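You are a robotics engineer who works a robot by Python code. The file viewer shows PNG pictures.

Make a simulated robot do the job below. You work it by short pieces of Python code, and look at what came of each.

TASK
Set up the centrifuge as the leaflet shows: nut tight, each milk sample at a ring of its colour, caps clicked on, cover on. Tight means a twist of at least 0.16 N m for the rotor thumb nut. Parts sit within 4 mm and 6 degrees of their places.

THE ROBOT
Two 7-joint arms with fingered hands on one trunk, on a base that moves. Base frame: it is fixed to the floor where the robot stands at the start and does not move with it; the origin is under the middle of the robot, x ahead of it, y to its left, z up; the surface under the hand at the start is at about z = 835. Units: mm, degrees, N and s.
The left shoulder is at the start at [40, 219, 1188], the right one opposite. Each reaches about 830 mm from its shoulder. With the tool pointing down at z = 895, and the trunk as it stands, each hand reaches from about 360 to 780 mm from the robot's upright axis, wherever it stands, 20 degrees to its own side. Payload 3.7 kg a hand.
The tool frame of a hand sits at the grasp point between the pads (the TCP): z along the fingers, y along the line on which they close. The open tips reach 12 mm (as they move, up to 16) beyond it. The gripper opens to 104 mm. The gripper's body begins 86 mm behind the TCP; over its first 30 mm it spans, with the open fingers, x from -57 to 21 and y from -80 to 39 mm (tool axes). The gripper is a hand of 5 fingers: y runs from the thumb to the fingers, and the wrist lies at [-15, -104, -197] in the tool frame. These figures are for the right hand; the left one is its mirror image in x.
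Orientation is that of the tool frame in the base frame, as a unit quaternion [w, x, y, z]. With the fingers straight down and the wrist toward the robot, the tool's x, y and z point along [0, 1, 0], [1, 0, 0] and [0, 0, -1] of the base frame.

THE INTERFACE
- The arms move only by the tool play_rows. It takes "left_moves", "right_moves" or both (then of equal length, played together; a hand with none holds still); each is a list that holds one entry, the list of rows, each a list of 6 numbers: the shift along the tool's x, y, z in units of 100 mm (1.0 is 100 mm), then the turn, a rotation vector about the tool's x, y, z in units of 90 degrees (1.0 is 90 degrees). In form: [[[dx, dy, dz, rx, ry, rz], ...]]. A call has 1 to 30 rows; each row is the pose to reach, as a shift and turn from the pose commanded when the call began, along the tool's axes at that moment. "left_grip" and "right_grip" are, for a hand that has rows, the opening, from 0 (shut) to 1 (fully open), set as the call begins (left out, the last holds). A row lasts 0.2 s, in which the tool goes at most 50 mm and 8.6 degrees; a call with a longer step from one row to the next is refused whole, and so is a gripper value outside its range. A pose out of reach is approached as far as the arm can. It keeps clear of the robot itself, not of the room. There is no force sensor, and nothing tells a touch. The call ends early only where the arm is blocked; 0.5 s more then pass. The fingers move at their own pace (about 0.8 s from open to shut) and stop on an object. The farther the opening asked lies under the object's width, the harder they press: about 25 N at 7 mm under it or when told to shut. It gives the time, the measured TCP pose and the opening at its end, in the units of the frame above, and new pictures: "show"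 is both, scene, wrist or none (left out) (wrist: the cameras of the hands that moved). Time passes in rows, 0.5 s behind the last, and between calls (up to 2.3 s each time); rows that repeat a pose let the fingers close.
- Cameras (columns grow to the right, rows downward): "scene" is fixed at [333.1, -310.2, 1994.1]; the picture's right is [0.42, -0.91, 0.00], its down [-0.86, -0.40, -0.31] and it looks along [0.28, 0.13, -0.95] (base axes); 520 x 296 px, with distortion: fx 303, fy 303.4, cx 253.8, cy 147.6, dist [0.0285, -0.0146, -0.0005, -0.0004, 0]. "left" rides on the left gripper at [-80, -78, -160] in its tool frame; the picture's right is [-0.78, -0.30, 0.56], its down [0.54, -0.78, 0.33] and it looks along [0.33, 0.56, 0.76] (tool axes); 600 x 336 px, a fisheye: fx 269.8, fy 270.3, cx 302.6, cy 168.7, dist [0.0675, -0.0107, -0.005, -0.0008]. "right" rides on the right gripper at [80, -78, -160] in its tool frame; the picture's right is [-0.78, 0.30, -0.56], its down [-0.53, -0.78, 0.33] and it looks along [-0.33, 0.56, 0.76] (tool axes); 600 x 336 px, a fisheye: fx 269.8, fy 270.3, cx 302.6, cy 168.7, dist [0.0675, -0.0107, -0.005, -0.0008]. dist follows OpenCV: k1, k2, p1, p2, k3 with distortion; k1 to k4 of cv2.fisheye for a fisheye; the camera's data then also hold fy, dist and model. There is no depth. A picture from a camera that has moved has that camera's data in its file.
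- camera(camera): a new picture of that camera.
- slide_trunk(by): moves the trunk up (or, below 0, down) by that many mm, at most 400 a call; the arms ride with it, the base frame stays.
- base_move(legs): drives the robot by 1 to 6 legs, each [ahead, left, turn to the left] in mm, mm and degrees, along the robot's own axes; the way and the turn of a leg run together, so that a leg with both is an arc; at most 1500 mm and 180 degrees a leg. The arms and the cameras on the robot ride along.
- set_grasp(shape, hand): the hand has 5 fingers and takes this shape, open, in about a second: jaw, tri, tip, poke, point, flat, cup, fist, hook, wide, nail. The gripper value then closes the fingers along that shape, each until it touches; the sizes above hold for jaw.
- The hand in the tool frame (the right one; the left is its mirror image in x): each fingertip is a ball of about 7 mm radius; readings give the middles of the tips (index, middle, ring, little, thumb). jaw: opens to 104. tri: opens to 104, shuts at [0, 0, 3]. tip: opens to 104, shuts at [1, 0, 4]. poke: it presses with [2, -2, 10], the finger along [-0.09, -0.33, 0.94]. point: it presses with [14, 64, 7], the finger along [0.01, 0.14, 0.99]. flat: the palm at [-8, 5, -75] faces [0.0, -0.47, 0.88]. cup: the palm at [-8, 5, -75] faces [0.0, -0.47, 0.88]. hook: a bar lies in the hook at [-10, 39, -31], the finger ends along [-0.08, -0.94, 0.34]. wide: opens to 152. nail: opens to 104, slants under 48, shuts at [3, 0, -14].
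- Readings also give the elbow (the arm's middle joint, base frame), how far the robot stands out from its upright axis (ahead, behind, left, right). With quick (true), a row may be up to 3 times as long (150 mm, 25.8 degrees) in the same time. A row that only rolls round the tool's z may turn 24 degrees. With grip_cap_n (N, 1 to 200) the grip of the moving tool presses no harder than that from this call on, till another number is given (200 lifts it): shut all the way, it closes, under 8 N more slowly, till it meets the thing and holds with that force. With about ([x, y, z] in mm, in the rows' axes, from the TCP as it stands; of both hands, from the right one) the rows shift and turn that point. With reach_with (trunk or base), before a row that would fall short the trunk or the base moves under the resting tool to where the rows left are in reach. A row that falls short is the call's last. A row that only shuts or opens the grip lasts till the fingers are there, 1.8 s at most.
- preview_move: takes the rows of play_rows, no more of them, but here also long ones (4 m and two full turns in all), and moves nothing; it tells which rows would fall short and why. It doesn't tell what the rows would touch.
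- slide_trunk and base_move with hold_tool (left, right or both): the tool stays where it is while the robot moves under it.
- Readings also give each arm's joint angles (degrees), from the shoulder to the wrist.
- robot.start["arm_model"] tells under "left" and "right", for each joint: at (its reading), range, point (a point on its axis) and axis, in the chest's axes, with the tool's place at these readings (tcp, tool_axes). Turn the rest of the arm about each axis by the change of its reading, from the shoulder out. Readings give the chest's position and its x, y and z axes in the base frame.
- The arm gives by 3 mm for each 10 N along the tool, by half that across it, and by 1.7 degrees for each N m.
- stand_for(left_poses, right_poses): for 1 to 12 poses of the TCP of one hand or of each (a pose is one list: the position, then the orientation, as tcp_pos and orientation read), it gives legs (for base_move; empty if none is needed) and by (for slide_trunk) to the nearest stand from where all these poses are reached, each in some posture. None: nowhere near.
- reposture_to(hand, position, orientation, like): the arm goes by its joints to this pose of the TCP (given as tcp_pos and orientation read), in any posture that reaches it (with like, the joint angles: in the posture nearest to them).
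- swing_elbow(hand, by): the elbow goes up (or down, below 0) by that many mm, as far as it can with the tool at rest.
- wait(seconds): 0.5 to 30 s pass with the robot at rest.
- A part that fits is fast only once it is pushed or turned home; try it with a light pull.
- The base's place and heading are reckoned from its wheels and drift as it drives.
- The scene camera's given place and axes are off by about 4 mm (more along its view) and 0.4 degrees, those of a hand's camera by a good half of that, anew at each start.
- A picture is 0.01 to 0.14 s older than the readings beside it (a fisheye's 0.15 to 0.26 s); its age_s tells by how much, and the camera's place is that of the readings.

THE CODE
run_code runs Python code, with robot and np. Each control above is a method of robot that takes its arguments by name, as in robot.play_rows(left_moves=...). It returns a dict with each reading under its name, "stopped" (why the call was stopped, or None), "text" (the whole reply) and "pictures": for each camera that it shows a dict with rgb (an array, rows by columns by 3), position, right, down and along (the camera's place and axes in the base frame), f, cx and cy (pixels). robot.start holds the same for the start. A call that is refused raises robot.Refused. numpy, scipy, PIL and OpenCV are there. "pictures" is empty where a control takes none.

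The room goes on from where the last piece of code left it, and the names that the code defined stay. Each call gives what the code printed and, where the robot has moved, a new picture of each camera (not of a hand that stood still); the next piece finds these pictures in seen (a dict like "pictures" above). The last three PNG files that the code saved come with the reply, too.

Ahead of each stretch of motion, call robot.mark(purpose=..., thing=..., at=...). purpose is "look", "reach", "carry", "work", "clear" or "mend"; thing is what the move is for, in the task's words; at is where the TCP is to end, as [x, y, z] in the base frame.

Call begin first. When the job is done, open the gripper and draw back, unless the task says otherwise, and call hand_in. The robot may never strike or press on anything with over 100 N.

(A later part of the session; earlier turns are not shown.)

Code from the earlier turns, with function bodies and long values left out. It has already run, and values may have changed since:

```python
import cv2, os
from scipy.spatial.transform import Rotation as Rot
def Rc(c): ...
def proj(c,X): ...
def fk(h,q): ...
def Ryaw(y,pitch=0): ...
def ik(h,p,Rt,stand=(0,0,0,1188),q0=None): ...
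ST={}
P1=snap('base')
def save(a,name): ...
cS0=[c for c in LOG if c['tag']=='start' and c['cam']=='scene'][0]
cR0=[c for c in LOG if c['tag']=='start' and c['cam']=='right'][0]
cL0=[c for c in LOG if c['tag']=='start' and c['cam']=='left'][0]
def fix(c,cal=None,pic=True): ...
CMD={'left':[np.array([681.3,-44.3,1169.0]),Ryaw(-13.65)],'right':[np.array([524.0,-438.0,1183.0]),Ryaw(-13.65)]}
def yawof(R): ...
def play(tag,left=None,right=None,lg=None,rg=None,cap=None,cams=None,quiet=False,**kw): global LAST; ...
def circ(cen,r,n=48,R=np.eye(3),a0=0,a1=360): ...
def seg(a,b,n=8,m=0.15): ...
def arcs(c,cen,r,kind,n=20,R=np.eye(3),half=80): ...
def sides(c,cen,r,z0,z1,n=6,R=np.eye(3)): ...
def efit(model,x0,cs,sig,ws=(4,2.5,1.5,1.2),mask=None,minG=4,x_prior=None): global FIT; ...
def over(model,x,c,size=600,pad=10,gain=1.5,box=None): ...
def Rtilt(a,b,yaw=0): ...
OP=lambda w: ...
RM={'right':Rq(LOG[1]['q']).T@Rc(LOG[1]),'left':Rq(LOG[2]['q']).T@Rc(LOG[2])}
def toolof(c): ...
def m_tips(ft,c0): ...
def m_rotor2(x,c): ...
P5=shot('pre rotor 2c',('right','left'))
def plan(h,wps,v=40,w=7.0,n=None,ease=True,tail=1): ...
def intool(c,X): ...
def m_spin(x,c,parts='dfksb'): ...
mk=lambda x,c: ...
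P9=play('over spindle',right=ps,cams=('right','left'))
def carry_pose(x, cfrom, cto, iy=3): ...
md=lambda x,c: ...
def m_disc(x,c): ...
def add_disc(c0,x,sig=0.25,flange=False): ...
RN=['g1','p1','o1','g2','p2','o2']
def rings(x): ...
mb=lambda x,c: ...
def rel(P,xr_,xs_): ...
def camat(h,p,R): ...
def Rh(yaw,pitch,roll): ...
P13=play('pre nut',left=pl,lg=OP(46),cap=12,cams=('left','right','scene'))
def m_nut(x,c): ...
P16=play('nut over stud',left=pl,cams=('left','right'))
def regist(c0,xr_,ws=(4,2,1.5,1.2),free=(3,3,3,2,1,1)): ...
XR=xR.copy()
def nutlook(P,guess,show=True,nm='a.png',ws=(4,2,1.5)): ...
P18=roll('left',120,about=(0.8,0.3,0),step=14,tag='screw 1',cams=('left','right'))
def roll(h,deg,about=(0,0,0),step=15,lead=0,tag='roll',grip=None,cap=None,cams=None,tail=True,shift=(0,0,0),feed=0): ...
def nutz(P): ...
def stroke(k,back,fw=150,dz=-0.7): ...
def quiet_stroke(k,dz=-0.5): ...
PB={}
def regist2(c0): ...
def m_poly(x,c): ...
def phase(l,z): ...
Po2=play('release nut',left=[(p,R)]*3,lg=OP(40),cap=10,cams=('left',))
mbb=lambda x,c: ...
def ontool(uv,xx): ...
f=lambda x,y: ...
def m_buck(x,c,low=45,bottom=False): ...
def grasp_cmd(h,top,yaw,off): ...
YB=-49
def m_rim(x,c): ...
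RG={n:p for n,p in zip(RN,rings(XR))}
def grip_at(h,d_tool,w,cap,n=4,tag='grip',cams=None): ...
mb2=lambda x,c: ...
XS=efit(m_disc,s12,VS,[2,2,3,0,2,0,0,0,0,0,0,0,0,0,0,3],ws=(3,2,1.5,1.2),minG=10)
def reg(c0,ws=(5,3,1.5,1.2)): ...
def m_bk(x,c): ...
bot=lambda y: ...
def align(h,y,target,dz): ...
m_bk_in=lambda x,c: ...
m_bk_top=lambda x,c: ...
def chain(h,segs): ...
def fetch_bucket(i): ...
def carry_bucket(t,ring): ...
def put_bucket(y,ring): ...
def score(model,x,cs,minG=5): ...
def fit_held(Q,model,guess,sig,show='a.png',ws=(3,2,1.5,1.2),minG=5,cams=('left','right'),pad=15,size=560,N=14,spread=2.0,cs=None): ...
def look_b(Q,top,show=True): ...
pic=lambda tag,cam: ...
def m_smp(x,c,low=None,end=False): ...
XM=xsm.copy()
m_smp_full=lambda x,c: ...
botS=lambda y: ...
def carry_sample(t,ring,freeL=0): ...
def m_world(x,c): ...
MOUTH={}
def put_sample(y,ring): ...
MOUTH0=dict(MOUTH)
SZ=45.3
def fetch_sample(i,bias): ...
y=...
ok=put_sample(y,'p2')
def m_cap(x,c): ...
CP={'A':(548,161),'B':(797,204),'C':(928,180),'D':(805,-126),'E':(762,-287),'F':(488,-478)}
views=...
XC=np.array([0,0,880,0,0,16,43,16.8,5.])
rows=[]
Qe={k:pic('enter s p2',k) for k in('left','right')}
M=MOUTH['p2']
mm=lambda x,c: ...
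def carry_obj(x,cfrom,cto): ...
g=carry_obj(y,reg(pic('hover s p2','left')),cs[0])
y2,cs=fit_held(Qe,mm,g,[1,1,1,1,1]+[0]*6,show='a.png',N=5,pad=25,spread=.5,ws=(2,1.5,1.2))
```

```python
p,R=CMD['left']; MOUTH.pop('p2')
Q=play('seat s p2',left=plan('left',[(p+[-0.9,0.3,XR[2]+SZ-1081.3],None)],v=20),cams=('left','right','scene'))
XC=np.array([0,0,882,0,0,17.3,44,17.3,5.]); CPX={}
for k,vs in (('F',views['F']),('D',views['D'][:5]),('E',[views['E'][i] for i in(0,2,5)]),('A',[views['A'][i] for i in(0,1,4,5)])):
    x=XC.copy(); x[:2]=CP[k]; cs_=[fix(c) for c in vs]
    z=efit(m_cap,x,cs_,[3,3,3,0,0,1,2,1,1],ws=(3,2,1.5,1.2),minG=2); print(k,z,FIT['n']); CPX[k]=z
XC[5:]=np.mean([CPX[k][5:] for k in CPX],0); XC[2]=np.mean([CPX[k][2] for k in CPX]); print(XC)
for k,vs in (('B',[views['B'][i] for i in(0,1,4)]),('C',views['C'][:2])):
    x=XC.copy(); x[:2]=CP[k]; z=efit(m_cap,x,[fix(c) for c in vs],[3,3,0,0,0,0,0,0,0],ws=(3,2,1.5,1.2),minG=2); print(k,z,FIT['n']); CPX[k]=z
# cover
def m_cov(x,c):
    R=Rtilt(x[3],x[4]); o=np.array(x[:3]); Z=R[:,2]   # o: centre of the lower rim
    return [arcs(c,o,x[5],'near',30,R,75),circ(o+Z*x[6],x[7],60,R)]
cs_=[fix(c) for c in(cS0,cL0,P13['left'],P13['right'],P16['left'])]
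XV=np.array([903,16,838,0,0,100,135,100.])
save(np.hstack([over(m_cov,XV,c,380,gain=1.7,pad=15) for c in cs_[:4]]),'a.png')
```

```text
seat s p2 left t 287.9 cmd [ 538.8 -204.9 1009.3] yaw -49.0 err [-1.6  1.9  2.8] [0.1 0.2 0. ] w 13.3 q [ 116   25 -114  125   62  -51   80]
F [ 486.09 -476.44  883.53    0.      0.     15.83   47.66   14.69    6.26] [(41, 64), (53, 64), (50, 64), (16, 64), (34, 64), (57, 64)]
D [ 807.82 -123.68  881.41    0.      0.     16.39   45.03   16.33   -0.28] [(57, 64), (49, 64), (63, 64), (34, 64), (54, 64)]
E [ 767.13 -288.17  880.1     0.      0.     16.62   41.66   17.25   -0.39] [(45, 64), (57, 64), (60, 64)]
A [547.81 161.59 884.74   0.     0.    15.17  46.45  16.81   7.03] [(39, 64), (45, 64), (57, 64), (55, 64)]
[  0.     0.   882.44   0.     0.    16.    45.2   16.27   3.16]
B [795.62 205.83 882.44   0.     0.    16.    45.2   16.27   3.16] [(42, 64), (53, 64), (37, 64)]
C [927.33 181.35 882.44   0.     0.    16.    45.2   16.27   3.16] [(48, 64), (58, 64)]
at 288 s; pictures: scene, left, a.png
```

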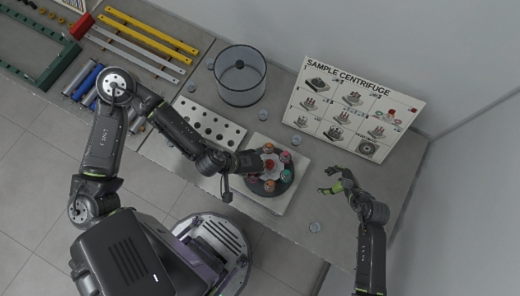

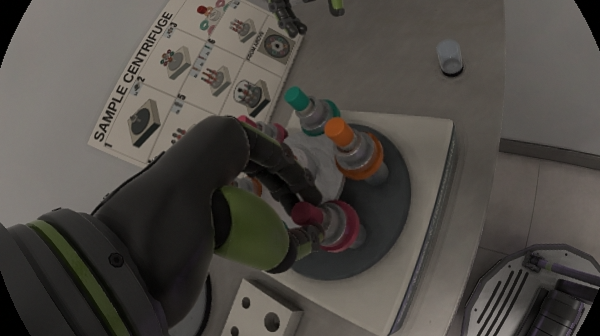

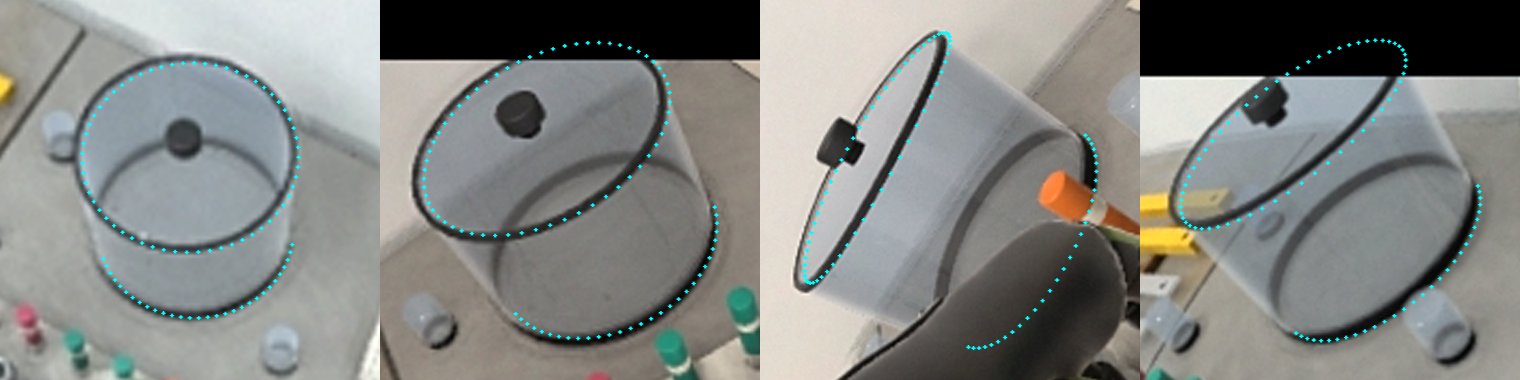

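```python
def hand_caps(w=40):
    o=(w-24)/2
    C=[((0,-21-o,3),(1,-27-o*.8,-18),7.5),((1,-27-o*.8,-18),(3,-32-o*.5,-50),10),((3,-33-o*.4,-55),(2,-38,-90),19)]
    for x in(8.7,-8.7): C+=[((x,19+o,4),(x,28+o*.8,-10),7),((x,28+o*.8,-10),(x,35+o*.5,-34),8.5),((x,35+o*.5,-34),(x,28,-78),10)]
    for x,dz in((-26,0),(-41,-8)): C+=[((x,22,-82+dz),(x,20,-41+dz),9),((x,20,-41+dz),(x,-5,-49+dz),8)]
    C+=[((4,20,-85),(-2,-45,-125),19),((-18,20,-85),(-15,-45,-125),19),((-38,12,-90),(-27,-45,-125),19)]
    C+=[((-15,-66,-148),(-15,-104,-197),40),((-15,-104,-197),(-15,-104,-197),50)]
    cam=np.array([80,-78,-160.])-RM['right'][:,2]*17
    C+=[(cam,cam,27),(cam,(20,-88,-170),10)]
    return C
def hand_sph(h,p,R,w=40):
    out=[]
    for a,b,r in hand_caps(w):
        a=np.array(a,float);b=np.array(b,float); n=max(1,int(np.linalg.norm(b-a)/(0.7*r))+1)
        for t in np.linspace(0,1,n+1):
            x=a+(b-a)*t
            if h=='left': x[0]*=-1
            out.append(np.r_[p+R@x,r])
    return np.array(out)
def draw_sph(c,SPH,box,s=3,gain=2):
    a=np.clip(cv2.resize(c['rgb'][box[1]:box[3],box[0]:box[2]],None,fx=s,fy=s,interpolation=cv2.INTER_CUBIC)*float(gain),0,255).astype(np.uint8); m=np.zeros(a.shape[:2],np.uint8)
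    for x in SPH:
        v=x[:3]-c['position']; v/=np.linalg.norm(v); e=np.cross(v,[0,0,1]);e/=np.linalg.norm(e)
        uv=proj(c,circ(x[:3],x[3],24,np.c_[e,np.cross(v,e),v])[0]); cv2.fillPoly(m,[((uv-box[:2]+.5)*s).astype(np.int32)],255)
    cv2.drawContours(a,cv2.findContours(m,cv2.RETR_LIST,cv2.CHAIN_APPROX_NONE)[0],-1,(0,255,255),1); return a
pr,Rr=toolof(pic('seat s p2','right')); SPH=hand_sph('right',pr,Rr,59)
save(draw_sph(fix(PB[9]['left']),SPH,(20,0,260,200),4),'a.png')
pl_,Rl_=toolof(P9['right']); 
pl_,Rl_=toolof(pic('hover p1','left'))
save(np.hstack([draw_sph(fix(P9['left']),hand_sph('right',*toolof(P9['right']),40),(420,60,600,300),4),draw_sph(fix(P13['scene']),hand_sph('right',pr,Rr,59),(300,150,420,270),8,1.6)]),'b.png')
```

```text
at 288 s; pictures: a.png, b.png
```

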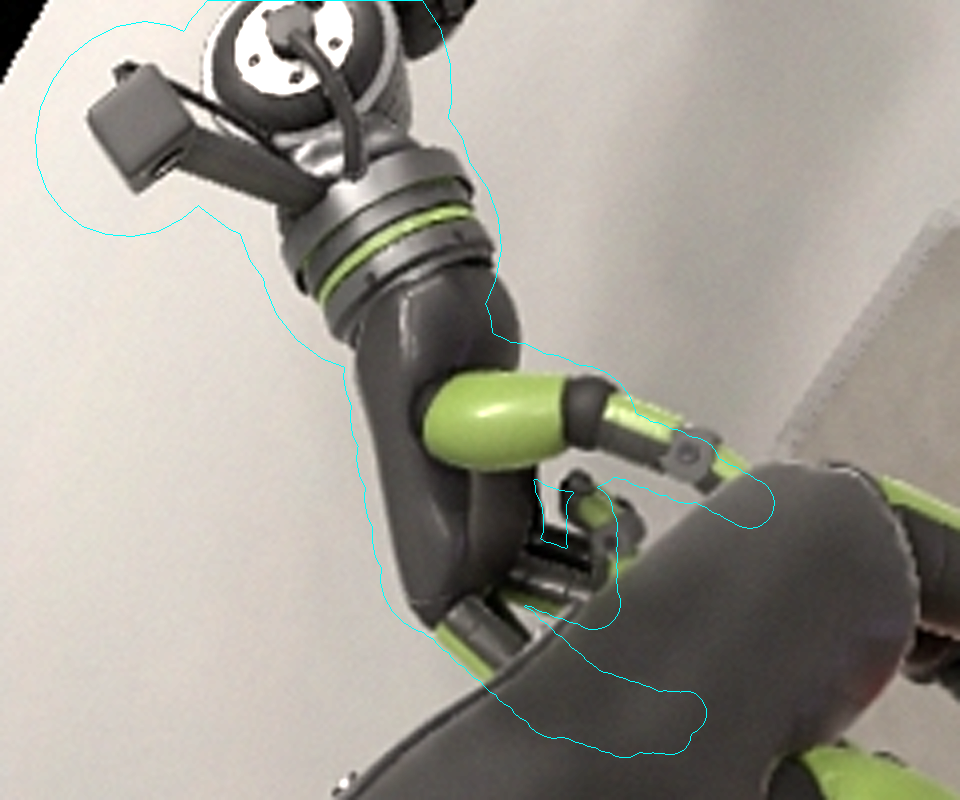

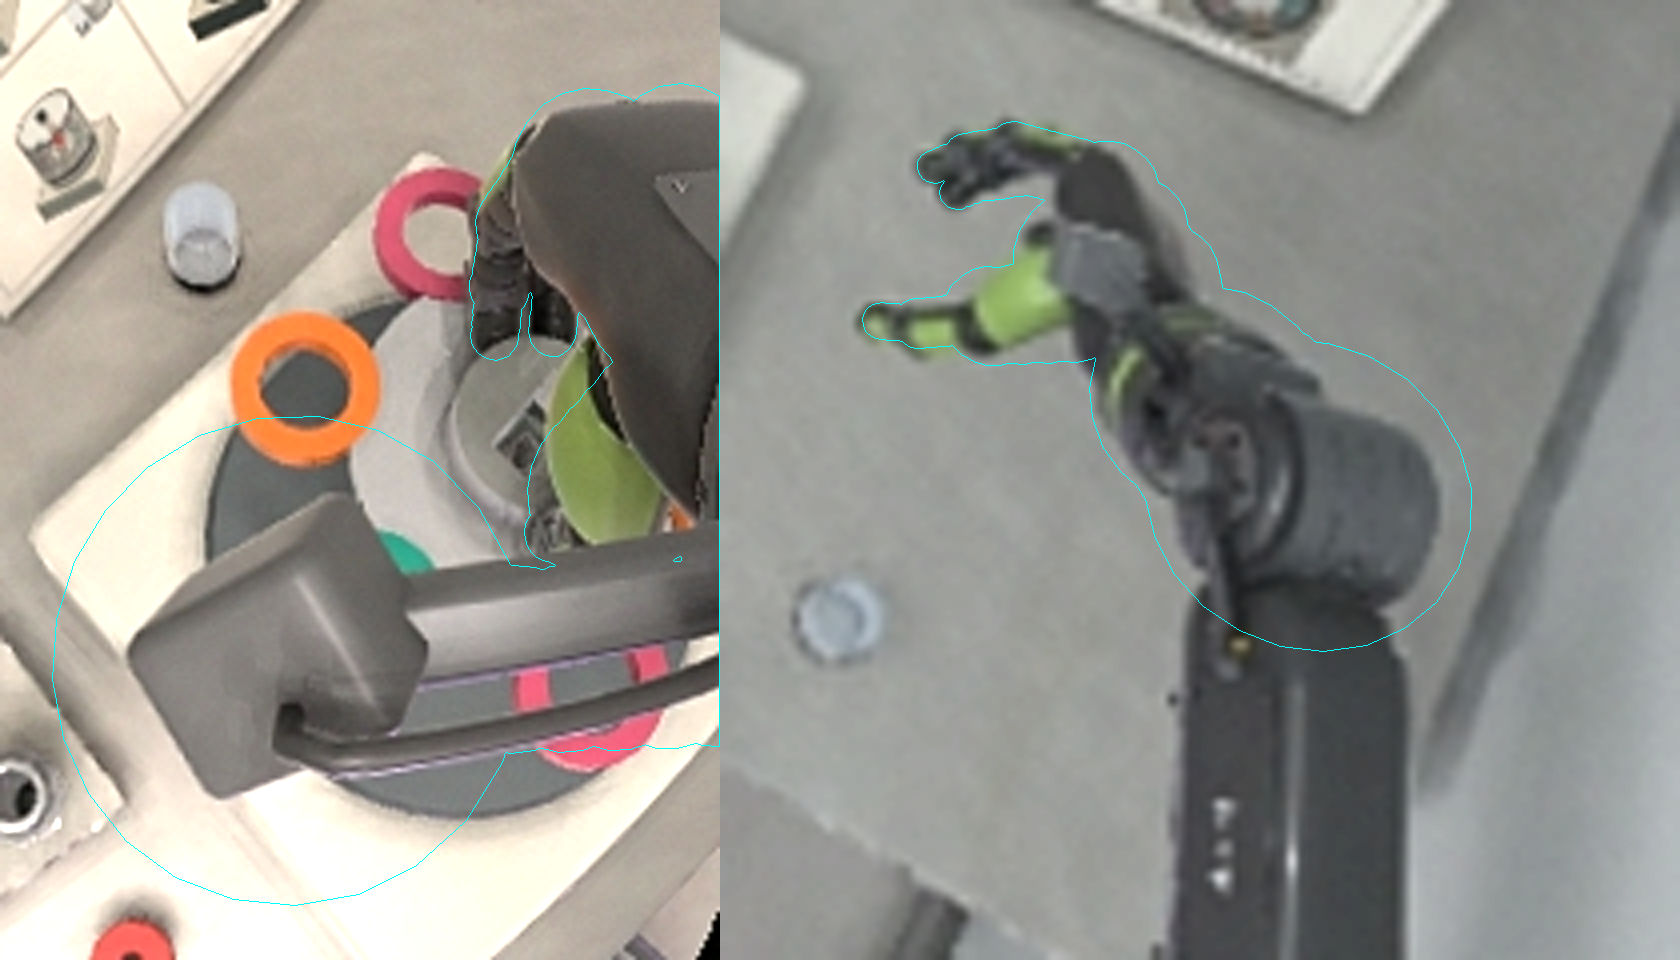

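```python
_hc=hand_caps
def hand_caps(w=40):
    C=_hc(w)[:-4]; cam=np.array([80,-78,-160.])-RM['right'][:,2]*11
    return C+[((-15,-64,-145),(-15,-104,-197),35),((-15,-104,-197),(-15,-104,-197),46),(cam,cam,19),(cam,(15,-75,-160),9)]
def d_cyl(S,xy,r,z0,z1):
    dr=np.hypot(S[:,0]-xy[0],S[:,1]-xy[1])-r; dz=np.maximum(S[:,2]-z1,z0-S[:,2])
    return (np.where((dr>0)&(dz>0),np.hypot(dr,dz),np.maximum(dr,dz))-S[:,3]).min()
def d_box(S,cen,R,half):
    q=np.abs((S[:,:3]-cen)@R)-half
    return (np.linalg.norm(np.maximum(q,0),axis=1)+np.minimum(q.max(1),0)-S[:,3]).min()
LE=np.array([982-826,0,1097-838.]); LL=np.linalg.norm(LE); LE/=LL
COVER=[906,19]
def clear(S,skip=()):
    d={'base':d_box(S,np.array([593.5,-242,868]),Rtilt(0,0,-3.9),np.array([120,120,30.])),
       'cover':min(d_cyl(S,COVER,104,837,978),d_cyl(S,COVER,17,970,1006)),
       'leaflet':d_box(S,np.array([826,-414,838])+LE*LL/2,np.c_[LE,[0,1,0],np.cross(LE,[0,1,0])],np.array([LL/2,214,4])),
       'rack':d_box(S,np.array([680,70,852]),Rtilt(0,0,-4),np.array([53,162,14.])),
       'rotor':min([d_cyl(S,RG[n],17,920,1026) for n in RN]+[d_cyl(S,RG[n],22,963,974) for n in RN])}
    for k in skip: d.pop(k)
    k=min(d,key=d.get); return round(d[k],1),k
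def arm_sph(h,q,stn):
    pts=fk(h,q)[2]; Rb=Rot.from_euler('z',stn[2],degrees=True).as_matrix(); W=[Rb@x+[stn[0],stn[1],stn[3]] for x in pts]
    return np.array([np.r_[W[3]+(W[5]-W[3])*t,45] for t in np.linspace(0,1,12)]+[np.r_[W[1]+(W[3]-W[1])*t,50] for t in np.linspace(0,1,10)])
QL=np.array([110,30,-110,105,80,-50,45.]); QR=np.array([85,30,-85,90,-110,75,-110.])
def scan(h,k,stn,yaws):
    for y_ in yaws:
        p=np.r_[CPX[k][:2],875.]; R=Ryaw(y_); q,e=ik(h,p,R,stn,q0=QL if h=='left' else QR)
        print(h,k,y_,clear(hand_sph(h,p,R,44)),clear(arm_sph(h,q,stn)),q.round(),round(e,1))
print(ST['chest position'],ST['robot x, y, heading'])
st=(157.5,-95.1,-13.6,1188); st2=(235,-85,-13.6,1188)
scan('left','D',st,(-10,-30,-49,-65,-80)); scan('left','B',st,(0,-25,-49)); scan('left','A',st,(-30,-49))
for s_ in(st,st2):
    print(s_); scan('right','E',s_,(30,15,-45,-60,-75,-90)); scan('left','E',s_,(-20,-40,-60,-80,-100,-110)); scan('left','C',s_,(20,0,-25)); scan('right','F',s_,(0,-20))
```

```text
[155.6, -94.8, 1192.7] [154.7, -93.7, -13.5]
left D -10 (np.float64(10.7), 'cover') (np.float64(80.5), 'rotor') [  91.   22. -116.   72.   61.  -48.   74.] 0.0
left D -30 (np.float64(11.7), 'cover') (np.float64(87.5), 'cover') [  91.   25. -115.   71.   72.  -36.   45.] 0.0
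left D -49 (np.float64(15.1), 'cover') (np.float64(67.1), 'cover') [  85.   28. -105.   64.   92.  -36.    2.] 0.0
left D -65 (np.float64(12.5), 'cover') (np.float64(54.4), 'cover') [ 78.  26. -91.  55. 103. -46. -31.] 0.0
left D -80 (np.float64(9.7), 'cover') (np.float64(49.4), 'cover') [ 76.  20. -82.  41. 110. -58. -57.] 0.0
left B 0 (np.float64(15.2), 'rack') (np.float64(161.2), 'rack') [  96.   65. -121.   86.   62.  -37.   54.] 0.0
left B -25 (np.float64(17.2), 'rack') (np.float64(163.9), 'rack') [  89.   67. -112.   78.   97.  -31.   -3.] 0.0
left B -49 (np.float64(24.2), 'rack') (np.float64(171.6), 'rack') [ 75.  64. -90.  64. 119. -47. -50.] 0.0
left A -30 (np.float64(44.1), 'rack') (np.float64(224.0), 'rack') [  94.  101. -122.  134.   49.  -37.   33.] 0.0
left A -49 (np.float64(48.4), 'rack') (np.float64(209.3), 'rack') [  94.  101. -119.  128.   79.  -34.   -9.] 0.0
(157.5, -95.1, -13.6, 1188)
right E 30 (np.float64(-1.1), 'rotor') (np.float64(18.8), 'rotor') [  89.   18. -114.   65.  -90.   30. -169.] 17.2
right E 15 (np.float64(-1.4), 'rotor') (np.float64(15.0), 'rotor') [  77.   18.  -90.   63. -113.   46. -156.] 0.0
right E -45 (np.float64(2.6), 'rotor') (np.float64(3.7), 'rotor') [  80.    3.  -97.   55. -131.   77.  -88.] 0.0
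right E -60 (np.float64(10.5), 'rotor') (np.float64(7.7), 'rotor') [  80.   -4.  -98.   43. -129.   83.  -80.] 0.0
right E -75 (np.float64(26.4), 'base') (np.float64(12.1), 'rotor') [  79.  -16.  -98.   20. -125.   85.  -77.] 0.0
right E -90 (np.float64(22.0), 'base') (np.float64(14.6), 'rotor') [  78.  -20.  -90.   11. -131.   89.  -69.] 16.0
left E -20 (np.float64(2.9), 'rotor') (np.float64(4.0), 'rotor') [  88.   -2. -115.   53.   69.  -48.   66.] 0.0
left E -40 (np.float64(-1.5), 'rotor') (np.float64(8.5), 'rotor') [  87.    2. -112.   52.   79.  -38.   36.] 0.0
left E -60 (np.float64(-0.9), 'rotor') (np.float64(31.3), 'rotor') [ 81.   3. -99.  44.  94. -40.  -7.] 0.0
left E -80 (np.float64(-1.5), 'rotor') (np.float64(48.5), 'rotor') [ 77.  -5. -84.  22. 106. -54. -50.] 0.0
left E -100 (np.float64(19.6), 'rotor') (np.float64(51.5), 'rotor') [ 79. -11. -89.   8. 122. -64. -79.] 19.6
left E -110 (np.float64(28.5), 'base') (np.float64(53.5), 'rotor') [  80.  -11. -101.    8.  135.  -67.  -88.] 31.6
left C 20 (np.float64(24.4), 'cover') (np.float64(66.1), 'cover') [  85.   34. -114.   36.   81.  -43.   49.] 0.0
left C 0 (np.float64(37.1), 'cover') (np.float64(86.5), 'cover') [  82.   37. -104.   34.   93.  -38.   14.] 0.0
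left C -25 (np.float64(31.9), 'cover') (np.float64(112.0), 'cover') [ 78.  29. -92.   8. 122. -48. -45.] 5.2
right F 0 (np.float64(100.3), 'base') (np.float64(192.5), 'base') [  72.   79.  -96.  125. -135.   45. -130.] 0.0
right F -20 (np.float64(93.9), 'base') (np.float64(172.8), 'base') [  71.   75.  -95.  129. -146.   62. -103.] 0.0
(235, -85, -13.6, 1188)
right E 30 (np.float64(-1.1), 'rotor') (np.float64(35.3), 'rotor') [  77.   32.  -91.   84. -108.   44. -167.] 0.0
right E 15 (np.float64(-1.4), 'rotor') (np.float64(15.0), 'rotor') [  78.   32.  -94.   88. -123.   49. -140.] 0.0
right E -45 (np.float64(2.6), 'rotor') (np.float64(3.6), 'rotor') [  79.   16.  -96.   83. -136.   87.  -76.] 0.0
right E -60 (np.float64(10.5), 'rotor') (np.float64(9.0), 'rotor') [  79.   11.  -96.   76. -132.   94.  -66.] 0.0
right E -75 (np.float64(26.4), 'base') (np.float64(15.3), 'rotor') [  79.    6.  -96.   67. -128.  100.  -57.] 0.0
right E -90 (np.float64(22.0), 'base') (np.float64(21.4), 'rotor') [  79.    1.  -95.   56. -123.  105.  -49.] 0.0
left E -20 (np.float64(2.9), 'rotor') (np.float64(4.0), 'rotor') [  91.    0. -114.   73.   58.  -56.   84.] 0.0
left E -40 (np.float64(-1.5), 'rotor') (np.float64(8.5), 'rotor') [  90.    5. -113.   74.   62.  -44.   61.] 0.0
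left E -60 (np.float64(-0.9), 'rotor') (np.float64(31.8), 'rotor') [  88.    8. -111.   70.   80.  -34.   25.] 0.0
left E -80 (np.float64(-1.5), 'rotor') (np.float64(63.2), 'rotor') [ 80.   8. -97.  61.  97. -43. -19.] 0.0
left E -100 (np.float64(19.6), 'rotor') (np.float64(82.5), 'rotor') [ 76.   3. -85.  45. 107. -58. -54.] 0.0
left E -110 (np.float64(28.5), 'base') (np.float64(79.9), 'leaflet') [ 76.  -3. -82.  32. 110. -67. -70.] 0.0
left C 20 (np.float64(24.4), 'cover') (np.float64(66.1), 'cover') [  94.   49. -120.   72.   61.  -48.   77.] 0.0
left C 0 (np.float64(37.1), 'cover') (np.float64(86.6), 'cover') [  93.   53. -120.   71.   72.  -36.   49.] 0.0
left C -25 (np.float64(31.9), 'cover') (np.float64(112.3), 'cover') [  83.   55. -103.   63.  100.  -35.   -8.] 0.0
right F 0 (np.float64(100.3), 'base') (np.float64(192.5), 'base') [  71.   94. -100.  135. -140.   39. -131.] 0.0
right F -20 (np.float64(93.9), 'base') (np.float64(172.8), 'base') [  69.   90. -101.  140. -153.   57. -102.] 0.0
at 288 s; pictures: none, as the robot has not moved
```

```python
# richer map for registering the left camera
GOOD=[]
MOUTH.update(MOUTH0)
for t_ in('hover g2','enter g2','seat g2','hover o1','enter o1','hover p1'):
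    GOOD.append(regist(pic(t_,'left'),XR) if t_ in('hover p1','hover o1','enter o1') else reg(pic(t_,'left')))
GOOD+=[regist(PP['left'],XR) for PP in(P16,P18,Po2,PB[9])]
RC=reg(pic('hover s o2','right')); MOUTH.clear()
def m_base(x,c):
    R=Rtilt(0,0,x[2]); K=[np.array([x[0],x[1],x[3]])+R@np.array([a*x[4],b*x[5],0]) for a,b in((1,1),(-1,1),(-1,-1),(1,-1))]
    return [seg(K[i],K[(i+1)%4],14,0.1) for i in range(4)]
XBASE=efit(m_base,[593.4,-242,-3.9,897,119.5,120],GOOD,[1,1,.5,2,2,2],ws=(3,2,1.5),minG=6); print(XBASE,FIT['n'],FIT['med'])
def m_world(x,c):
    R=Rtilt(x[3],x[4],x[5]); o=XR[:3]; e=[]
    for n in RN:
        e.append(arcs(c,RG[n],XR[8],'near',24,half=105)); e.append(arcs(c,RG[n]-[0,0,7.6],XR[8],'near',12,half=55))
    e+=m_disc(XS,c)+m_base(XBASE,c)
    e+=[circ([593.4,-242,1009.75],4.3,10),arcs(c,[593.4,-242,1009.75],16.4,'far',16,half=90)]
    return [((X-o)@R.T+o+x[:3],T@R.T) for X,T in e]
for t_ in('hover s p2','enter s p2','seat s p2'):
    c=reg(pic(t_,'left')); print(c['reg'],toolof(c)[0]-c['cmd'][0],toolof(pic(t_,'left'))[0]-c['cmd'][0],c['tcp']-c['cmd'][0])
print(RC['position'],reg(pic('seat s p2','right'))['position'])
CZ=882.6; COFF=np.array([0.7,1.8,-9.])
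def fetch_cap(k,yaw,bias=(0,0,0),via=None):
    top=np.r_[CPX[k][:2],CZ]; g=grasp_cmd('left',top,yaw,COFF)+bias; p,R=CMD['left']
    robot.mark(purpose='reach',thing='cap',at=g.round(1).tolist())
    up=p.copy(); up[2]=1052
    pl=[(p,R)]+plan('left',[(up,yawof(R))]+via+[(g+[0,0,45],yaw),(g,yaw)],v=42)
    print('clear',min(clear(hand_sph('left',a,b,44)) for a,b in pl[4:]),len(pl))
    Q=play('at cap '+k,left=pl,lg=OP(43),cams=('left',))
    return Q
Q=fetch_cap('A',-49,(0,-0.8,0),via=[((540,-110,1045),-49)])
c=fix(Q['left'],pic=False); x=XC.copy(); x[:3]=np.r_[CPX['A'][:2],CZ]
save(np.hstack([over(m_cap,x,c,700,gain=1.9,pad=25),over(lambda x,c:[circ(x[:3],30,4)],x,c,700,gain=1.9,pad=5)]),'a.png')
```

```text
[ 593.76 -242.13   -3.9   898.05  118.98  119.5 ] [(40, 56), (34, 56), (31, 56), (41, 56), (34, 56), (16, 56), (26, 56), (25, 56), (28, 56), (25, 56)] [0.18, 0.24, 0.22, 0.22, 0.26, 0.53, 0.19, 0.13, 0.2, 0.24]
(array([ 0.46, -0.85, -2.03,  0.17,  0.36, -0.29]), ([(226, 408)], [0.17])) [-3.    2.57  1.44] [-1.28  0.67  0.06] [0.04 1.38 0.49]
(array([ 1.13,  0.38, -0.56,  0.02,  0.29, -0.22]), ([(214, 408)], [0.19])) [-3.1   2.76  1.54] [-0.98  2.33  1.5 ] [0.25 0.17 1.11]
(array([ 1.23, -0.54, -0.1 ,  0.03,  0.44, -0.14]), ([(186, 408)], [0.17])) [-3.28  1.93  2.66] [-1.32  0.52  3.23] [-1.55  1.87  2.8 ]
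[ 583.88 -458.56 1193.86] [ 583.65 -458.01 1194.37]
clear (np.float64(39.7), 'rotor') 17
at cap A left t 292.9 cmd [547.9 161.3 872.7] yaw -49.0 err [-3.3 -0.5  1.9] [-0.   0.1  0.1] w 45.4 q [  98  101 -124  128   77  -34   -8]
at 293 s; pictures: scene, left, a.png
```

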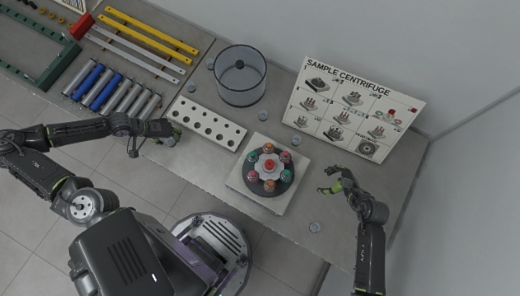

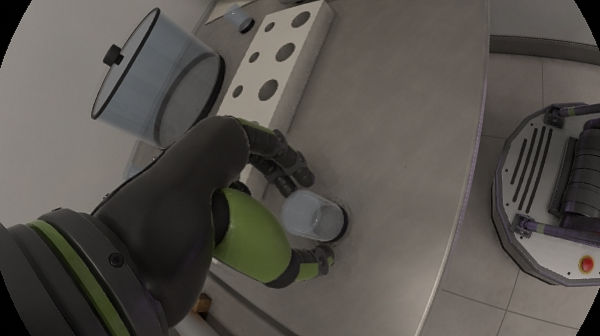

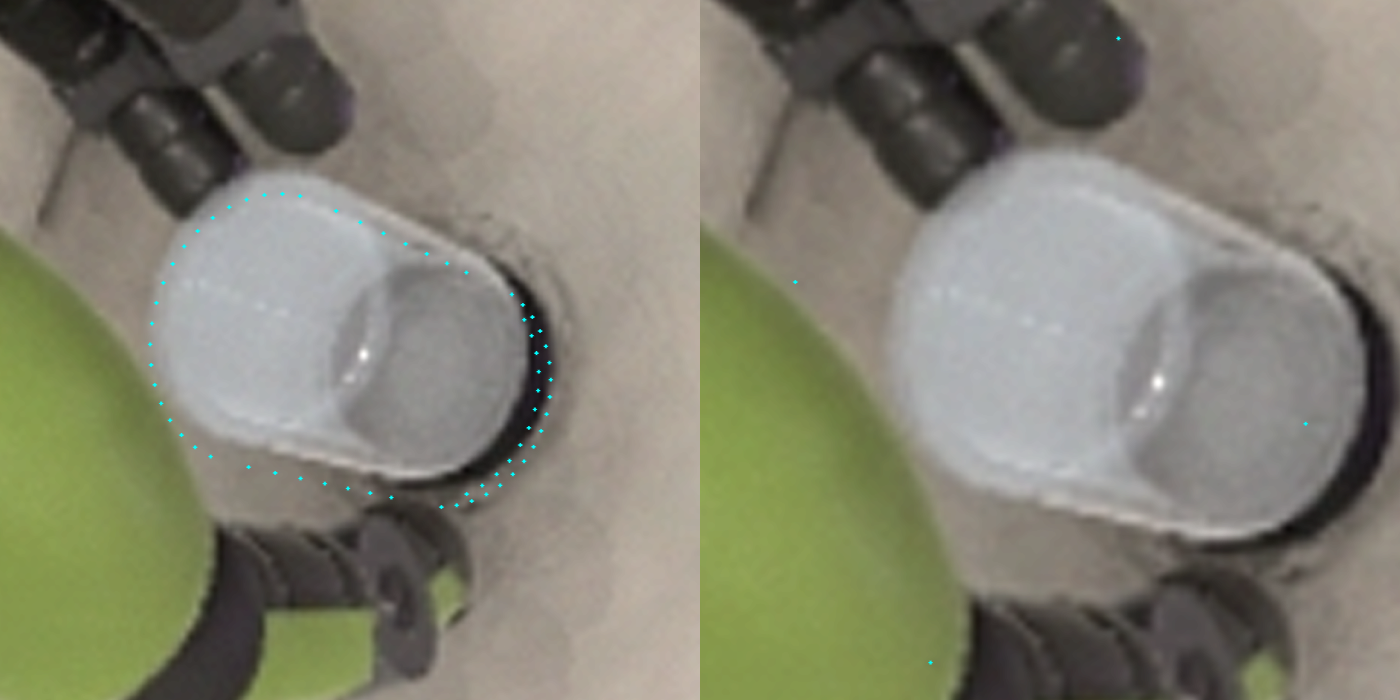

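```python
x[7]=16.5;x[8]=6
z,_=fit_held(None,m_cap,x,[3,3,0,0,0,1,1.5,1,2],cs=[c],pad=20,size=700,minG=3,N=16); print(z,intool(Q['left'],z[:3]))
```

```text
fit [548.57 158.81 882.6    0.     0.  ] [(60, 64)] 53.5 reg []
[548.57 158.81 882.6    0.     0.    16.24  44.95  16.6    7.24] [ 0.72  2.66 -9.51]
at 293 s; pictures: a.png
```

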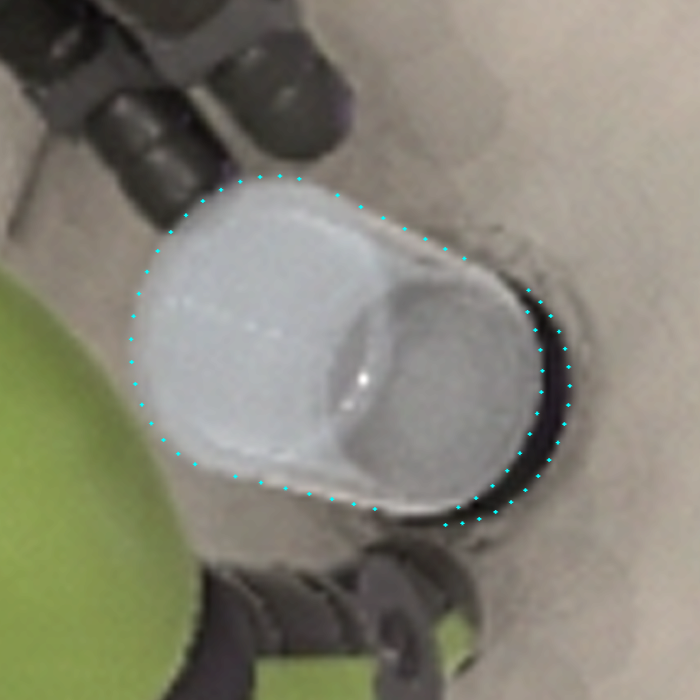

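```python
XC=z.copy(); XC[3:5]=0
botC=lambda y:y[:3]-Rtilt(y[3],y[4])[:,2]*y[6]
def regs(Q): return [reg(Q['left']),reg(Q['right'])]
def carry_cap(t,ring,via=None,yaw=YB,lift=110):
    d=np.r_[t[0]-COFF[0],t[1]-COFF[1],np.clip(t[2]-COFF[2],-1,1)]; assert np.abs(d).max()<4.5
    hv=grasp_cmd('left',np.r_[MOUTH0[ring][:2],1072.5],yaw,COFF)
    robot.mark(purpose='carry',thing='cap',at=(hv-[0,0,48]).round(1).tolist())
    grip_at('left',d,21,14); p,R=CMD['left']; print(ST['left_fingertips'])
    zt=1082
    a=p+[0,0,lift]; b=hv.copy(); b[2]=zt; u=(p-hv)[:2]; u/=np.linalg.norm(u); b[:2]+=u*28
    if via is None:
        m=a+(b-a)*0.45; m[2]=zt-5; a[:2]+=(hv-p)[:2]*0.05; via=[(m,(yawof(R)+yaw)/2)]
    pl=plan('left',[(p+[0,0,20],None),(a,None)]+via+[(b,yaw),(hv,yaw)],v=42)
    print('clear',min(clear(np.vstack([hand_sph('left',a,b,26),np.r_[a-[0,0,20],16.5]])) for a,b in pl[:-5]),len(pl))
    Q=play('hover c '+ring,left=pl,cams=('left','right'))
    cs=regs(Q); pt,Rt=toolof(cs[0]); g=XC.copy(); g[:3]=pt+Rt@(COFF+[0,0.5,-0.5])
    y,cs=fit_held(Q,m_cap,g,[2,2,2,2.5,2.5,0,0,0,0],pad=25,cs=cs,minG=3); print('  bottom-mouth',botC(y)-MOUTH0[ring],'top',y[:3]-MOUTH0[ring],ST['left_fingertips'])
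    return y
y=carry_cap(intool(Q['left'],z[:3]),'p2')
```

```text
grip left t 294.2 cmd [548.5 160.7 873.2] yaw -49.0 err [-3.1  0.6  0.8] [-0.   0.1  0.1] w 27.7 q [  98  101 -124  128   77  -34   -8]
[[-8.2, 19.4, 3.5], [8.9, 21.1, 3.4], [24.6, -7.2, -58.0], [35.8, -7.9, -63.7], [-1.0, -18.9, 2.4]]
clear (np.float64(47.5), 'rotor') 16
hover c p2 left t 298.4 cmd [ 538.9 -204.3 1062.6] yaw -49.0 err [-0.   1.6  2.3] [ 0.3  0.2 -0. ] w 26.0 q [112  28 -98 122  74 -64  67]
  fit [ 540.16 -202.78 1072.02    0.75    1.33] [(53, 64), (28, 64)] 73.4 reg [[(188, 408)], [(203, 408)]]
  bottom-mouth [ 0.31  2.61 31.14] top [ 1.35  2.02 76.08] [[-9.1, 17.9, 2.8], [9.1, 19.8, 4.4], [25.3, -4.5, -66.5], [37.0, -5.4, -70.2], [0.1, -20.0, 2.5]]
at 298 s; pictures: scene, left, a.png
```

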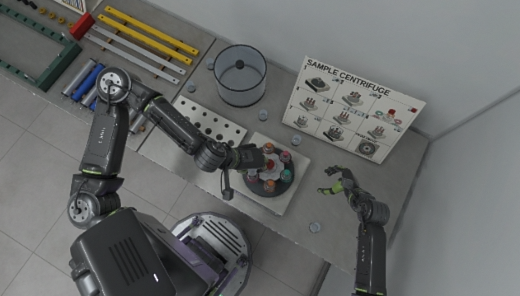

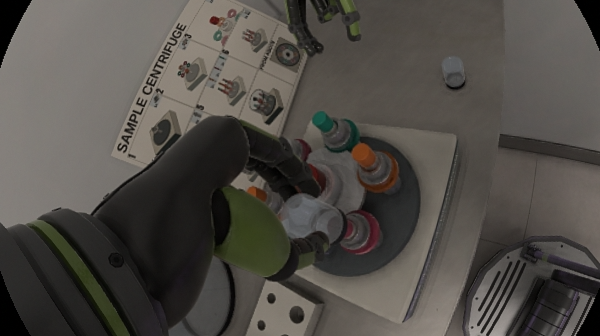

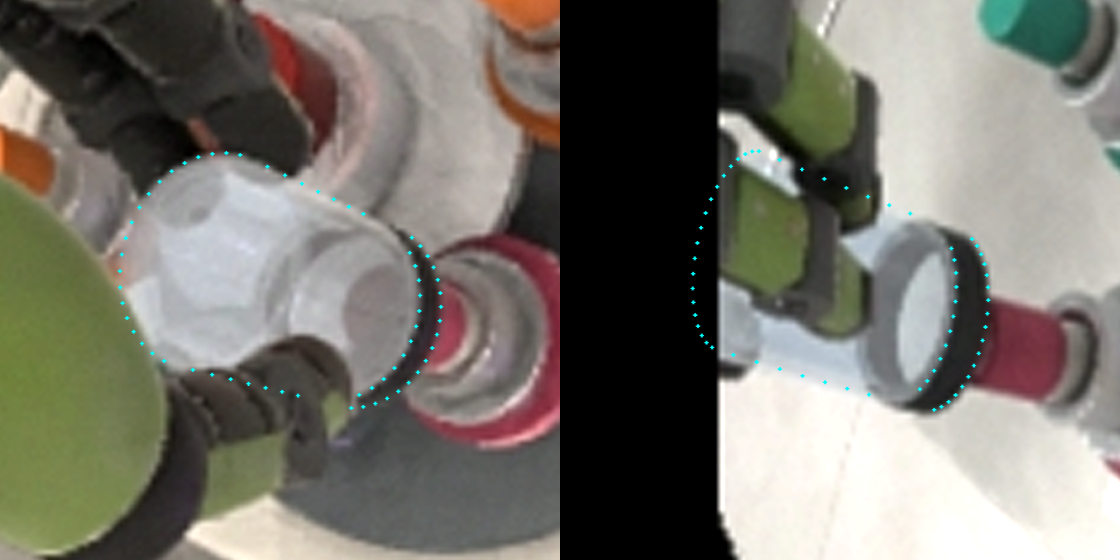

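```python
def m_neck(x,c):
    o=np.array(x[:3]); return [arcs(c,o,12.8,'near',12,half=70),sides(c,o,12.8,-15,-2,5),arcs(c,o-[0,0,17],17.76,'near',12,half=90),arcs(c,o-[0,0,23],17.76,'near',12,half=80)]
def lower_cap(y,ring,show='a.png'):
    M=MOUTH0[ring]; q,R2=align('left',y,M,0); h=botC(y)[2]-M[2]
    Q=play('near c '+ring,left=plan('left',[(q+[0,0,-5],R2),(q+[0,0,-h+4],R2)],v=10),cams=('left','right'))
    cs=regs(Q); g=XC.copy(); g[:3]=M+[0,0,4+XC[6]]
    y2,cs=fit_held(Q,m_cap,g,[2,2,2,1.2,1.2,0,0,0,0],pad=25,cs=cs,minG=3,show=None,N=8,spread=1.2)
    nk=efit(m_neck,M,cs,[.7,.7,0],ws=(2,1.5,1.2),minG=4)
    print('  neck',nk-M,FIT['n'],'bottom-mouth',botC(y2)-M,'top',y2[:3]-M)
    save(np.hstack([over(lambda x,c:m_cap(y2,c)+m_neck(nk,c),None,c,600,gain=1.9,pad=15) for c in cs]),show)
    return y2,nk
y2,nk=lower_cap(y,'p2')
```

```text
near c p2 left t 299.9 cmd [ 537.8 -206.4 1035.4] yaw -49.0 err [-1.3  1.   1.4] [0.  0.3 0.2] w 26.0 q [ 108   27 -100  124   66  -63   71]
  fit [ 538.05 -203.65 1045.42    0.16   -0.56] [(55, 64), (41, 64)] 86.7 reg [[(193, 408)], [(204, 408)]]
  neck [0.48 0.09 0.  ] [(20, 46), (25, 46)] bottom-mouth [-0.33  1.28  4.53] top [-0.77  1.15 49.48]
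at 300 s; pictures: scene, left, a.png
```

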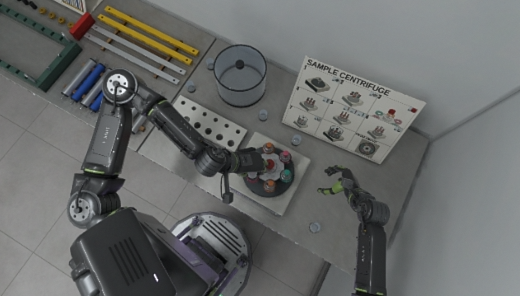

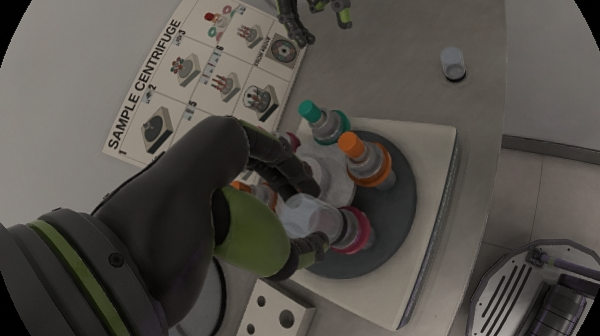

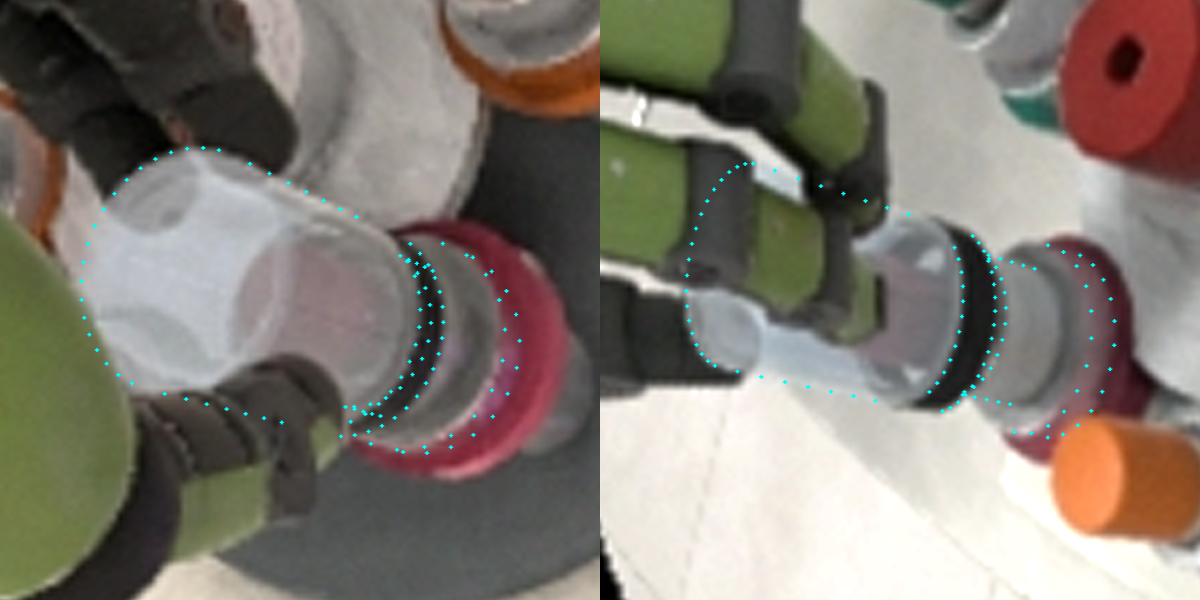

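```python
def capfit(Q,ring,h,show='a.png',spread=1.5):
    M=MOUTH0[ring]; cs=regs(Q); g=XC.copy(); g[:3]=M+[0,0,h+XC[6]]
    y2,cs=fit_held(Q,m_cap,g,[1.5,1.5,3,1.2,1.2,0,0,0,0],pad=22,cs=cs,minG=3,show=show,N=10,spread=spread); pt,Rt=toolof(cs[0])
    print('  bottom-mouth',botC(y2)-M,'top',y2[:3]-M,'in tool',Rt.T@(y2[:3]-pt),[ST['left_fingertips'][i] for i in(0,1,4)]); return y2
p,R=CMD['left']; d=(nk-botC(y2))[:2]
Q=play('start c p2',left=plan('left',[(p+np.r_[d*0.9,-2],None),(p+np.r_[d*0.9,-10],None)],v=5),cams=('left','right'))
y3=capfit(Q,'p2',-5)
```

```text
start c p2 left t 301.2 cmd [ 538.5 -207.5 1025.4] yaw -49.0 err [-0.9  1.4  1.3] [0.  0.3 0.2] w 25.9 q [ 107   27 -101  124   64  -63   72]
  fit [ 538.26 -204.28 1035.58   -0.04   -0.88] [(49, 64), (45, 64)] 85.2 reg [[(186, 408)], [(203, 408)]]
  bottom-mouth [ 0.14  0.48 -5.3 ] top [-0.55  0.52 39.65] in tool [ 2.54  2.49 -8.2 ] [[-9.1, 17.9, 2.8], [9.1, 19.8, 4.4], [0.1, -20.0, 2.5]]
at 301 s; pictures: scene, left, a.png
```

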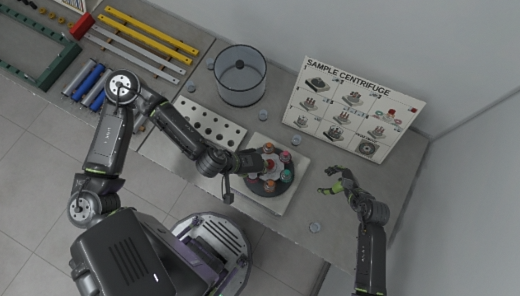

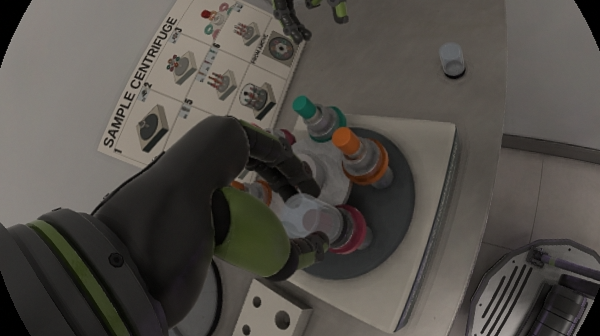

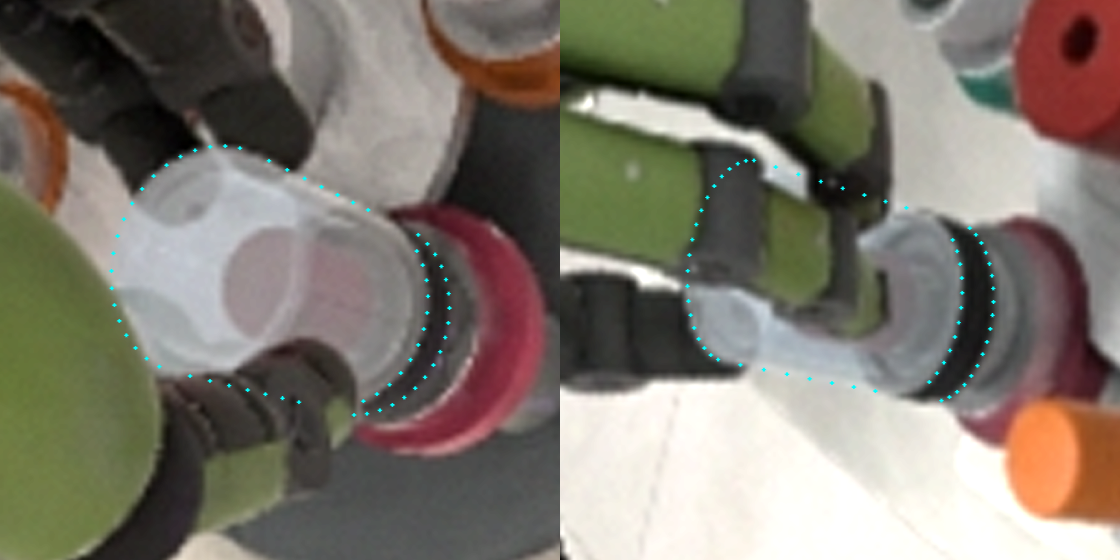

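```python
p,R=CMD['left']
robot.mark(purpose='work',thing='cap',at=(p+[0,0,-13]).round(1).tolist())
Q=play('press c p2',left=plan('left',[(p+[0,0,-16],None)],v=6),cams=('left','right'))
y4=capfit(Q,'p2',-15.5)
```

```text
press c p2 left t 302.7 cmd [ 538.5 -207.5 1009.4] yaw -49.0 err [-1.4  0.5  7.4] [-0.1 -0.1  0.1] w 26.0 q [ 105   26 -102  124   61  -63   73]
  fit [ 539.72 -205.15 1025.74    0.3     1.08] [(48, 64), (32, 64)] 73.0 reg [[(187, 408)], [(194, 408)]]
  bottom-mouth [  0.07  -0.12 -15.14] top [ 0.91 -0.36 29.81] in tool [ 3.42  2.67 -9.96] [[-7.5, 17.1, 3.0], [7.7, 19.0, 2.9], [0.6, -19.7, 2.1]]
at 303 s; pictures: scene, left, a.png
```

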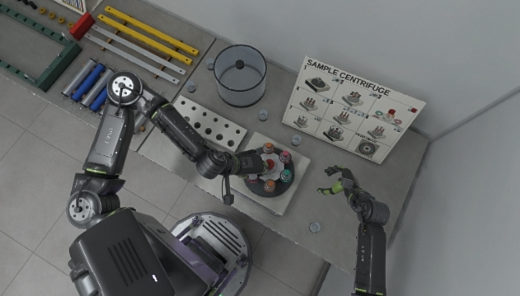

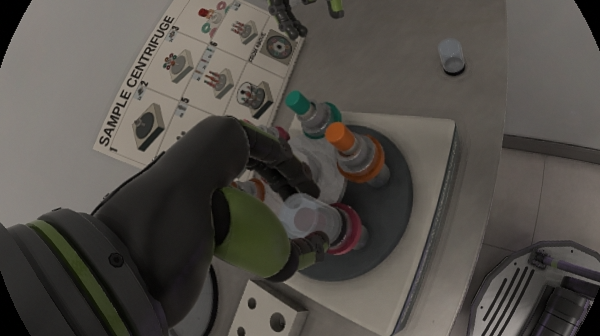

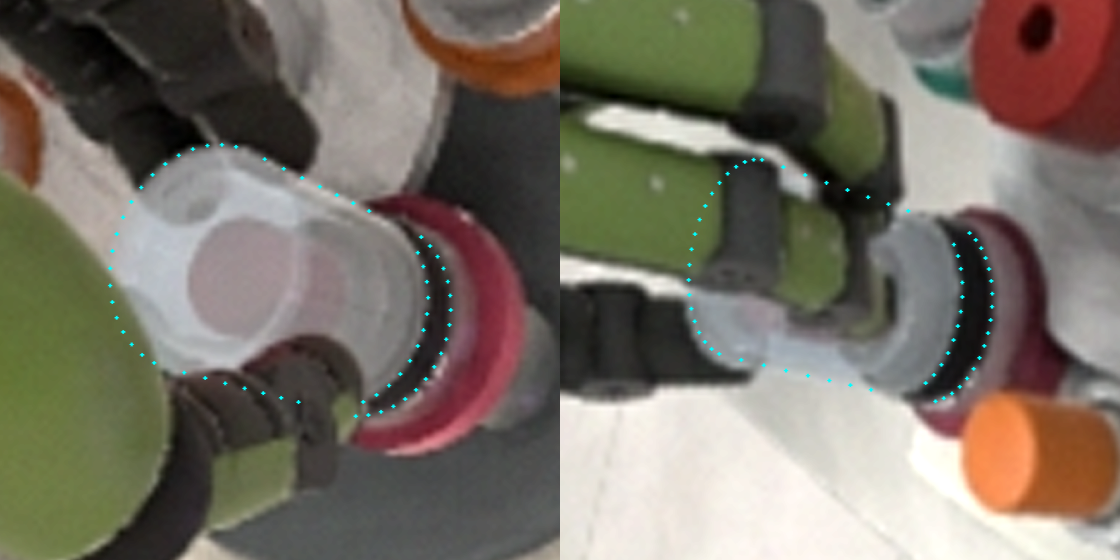

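```python
Qp=Q; p,R=CMD['left']
Q=play('pull c p2',left=plan('left',[(p+[0,0,12],None)],v=8),cams=('left','right'))
y5=capfit(Q,'p2',-9.5,show=None)
def pair(Qs,ring,name='a.png',size=420,hw=26):
    rows=[]
    for k in('left','right'):
        r=[]
        for Q_ in Qs:
            c=reg(Q_[k]); u=proj(c,RG[ring]+[0,0,8]); h=hw*(1.25 if k=='left' else 1); r.append(over(lambda x,c:[circ(RG[ring],0.1,1)],None,c,size,gain=2,box=(u[0]-h,u[1]-h,u[0]+h,u[1]+h)))
        rows.append(np.hstack(r))
    save(np.vstack(rows),name)
pair([{k:pic('near c p2',k) for k in('left','right')},Qp,Q],'p2')
```

```text
pull c p2 left t 304.4 cmd [ 538.5 -207.5 1021.4] yaw -49.0 err [-2.2  2.1  0.5] [0.1 0.2 0.1] w 25.7 q [ 106   27 -101  124   63  -63   72]
  fit [ 539.93 -204.3  1029.7    -0.05    0.9 ] [(41, 64), (34, 64)] 69.5 reg [[(192, 408)], [(199, 408)]]
  bottom-mouth [  0.41   0.46 -11.18] top [ 1.12  0.5  33.77] in tool [ 3.38  2.99 -7.99] [[-7.6, 17.7, 3.8], [9.1, 19.6, 3.0], [0.0, -19.9, 2.8]]
at 304 s; pictures: scene, left, a.png
```

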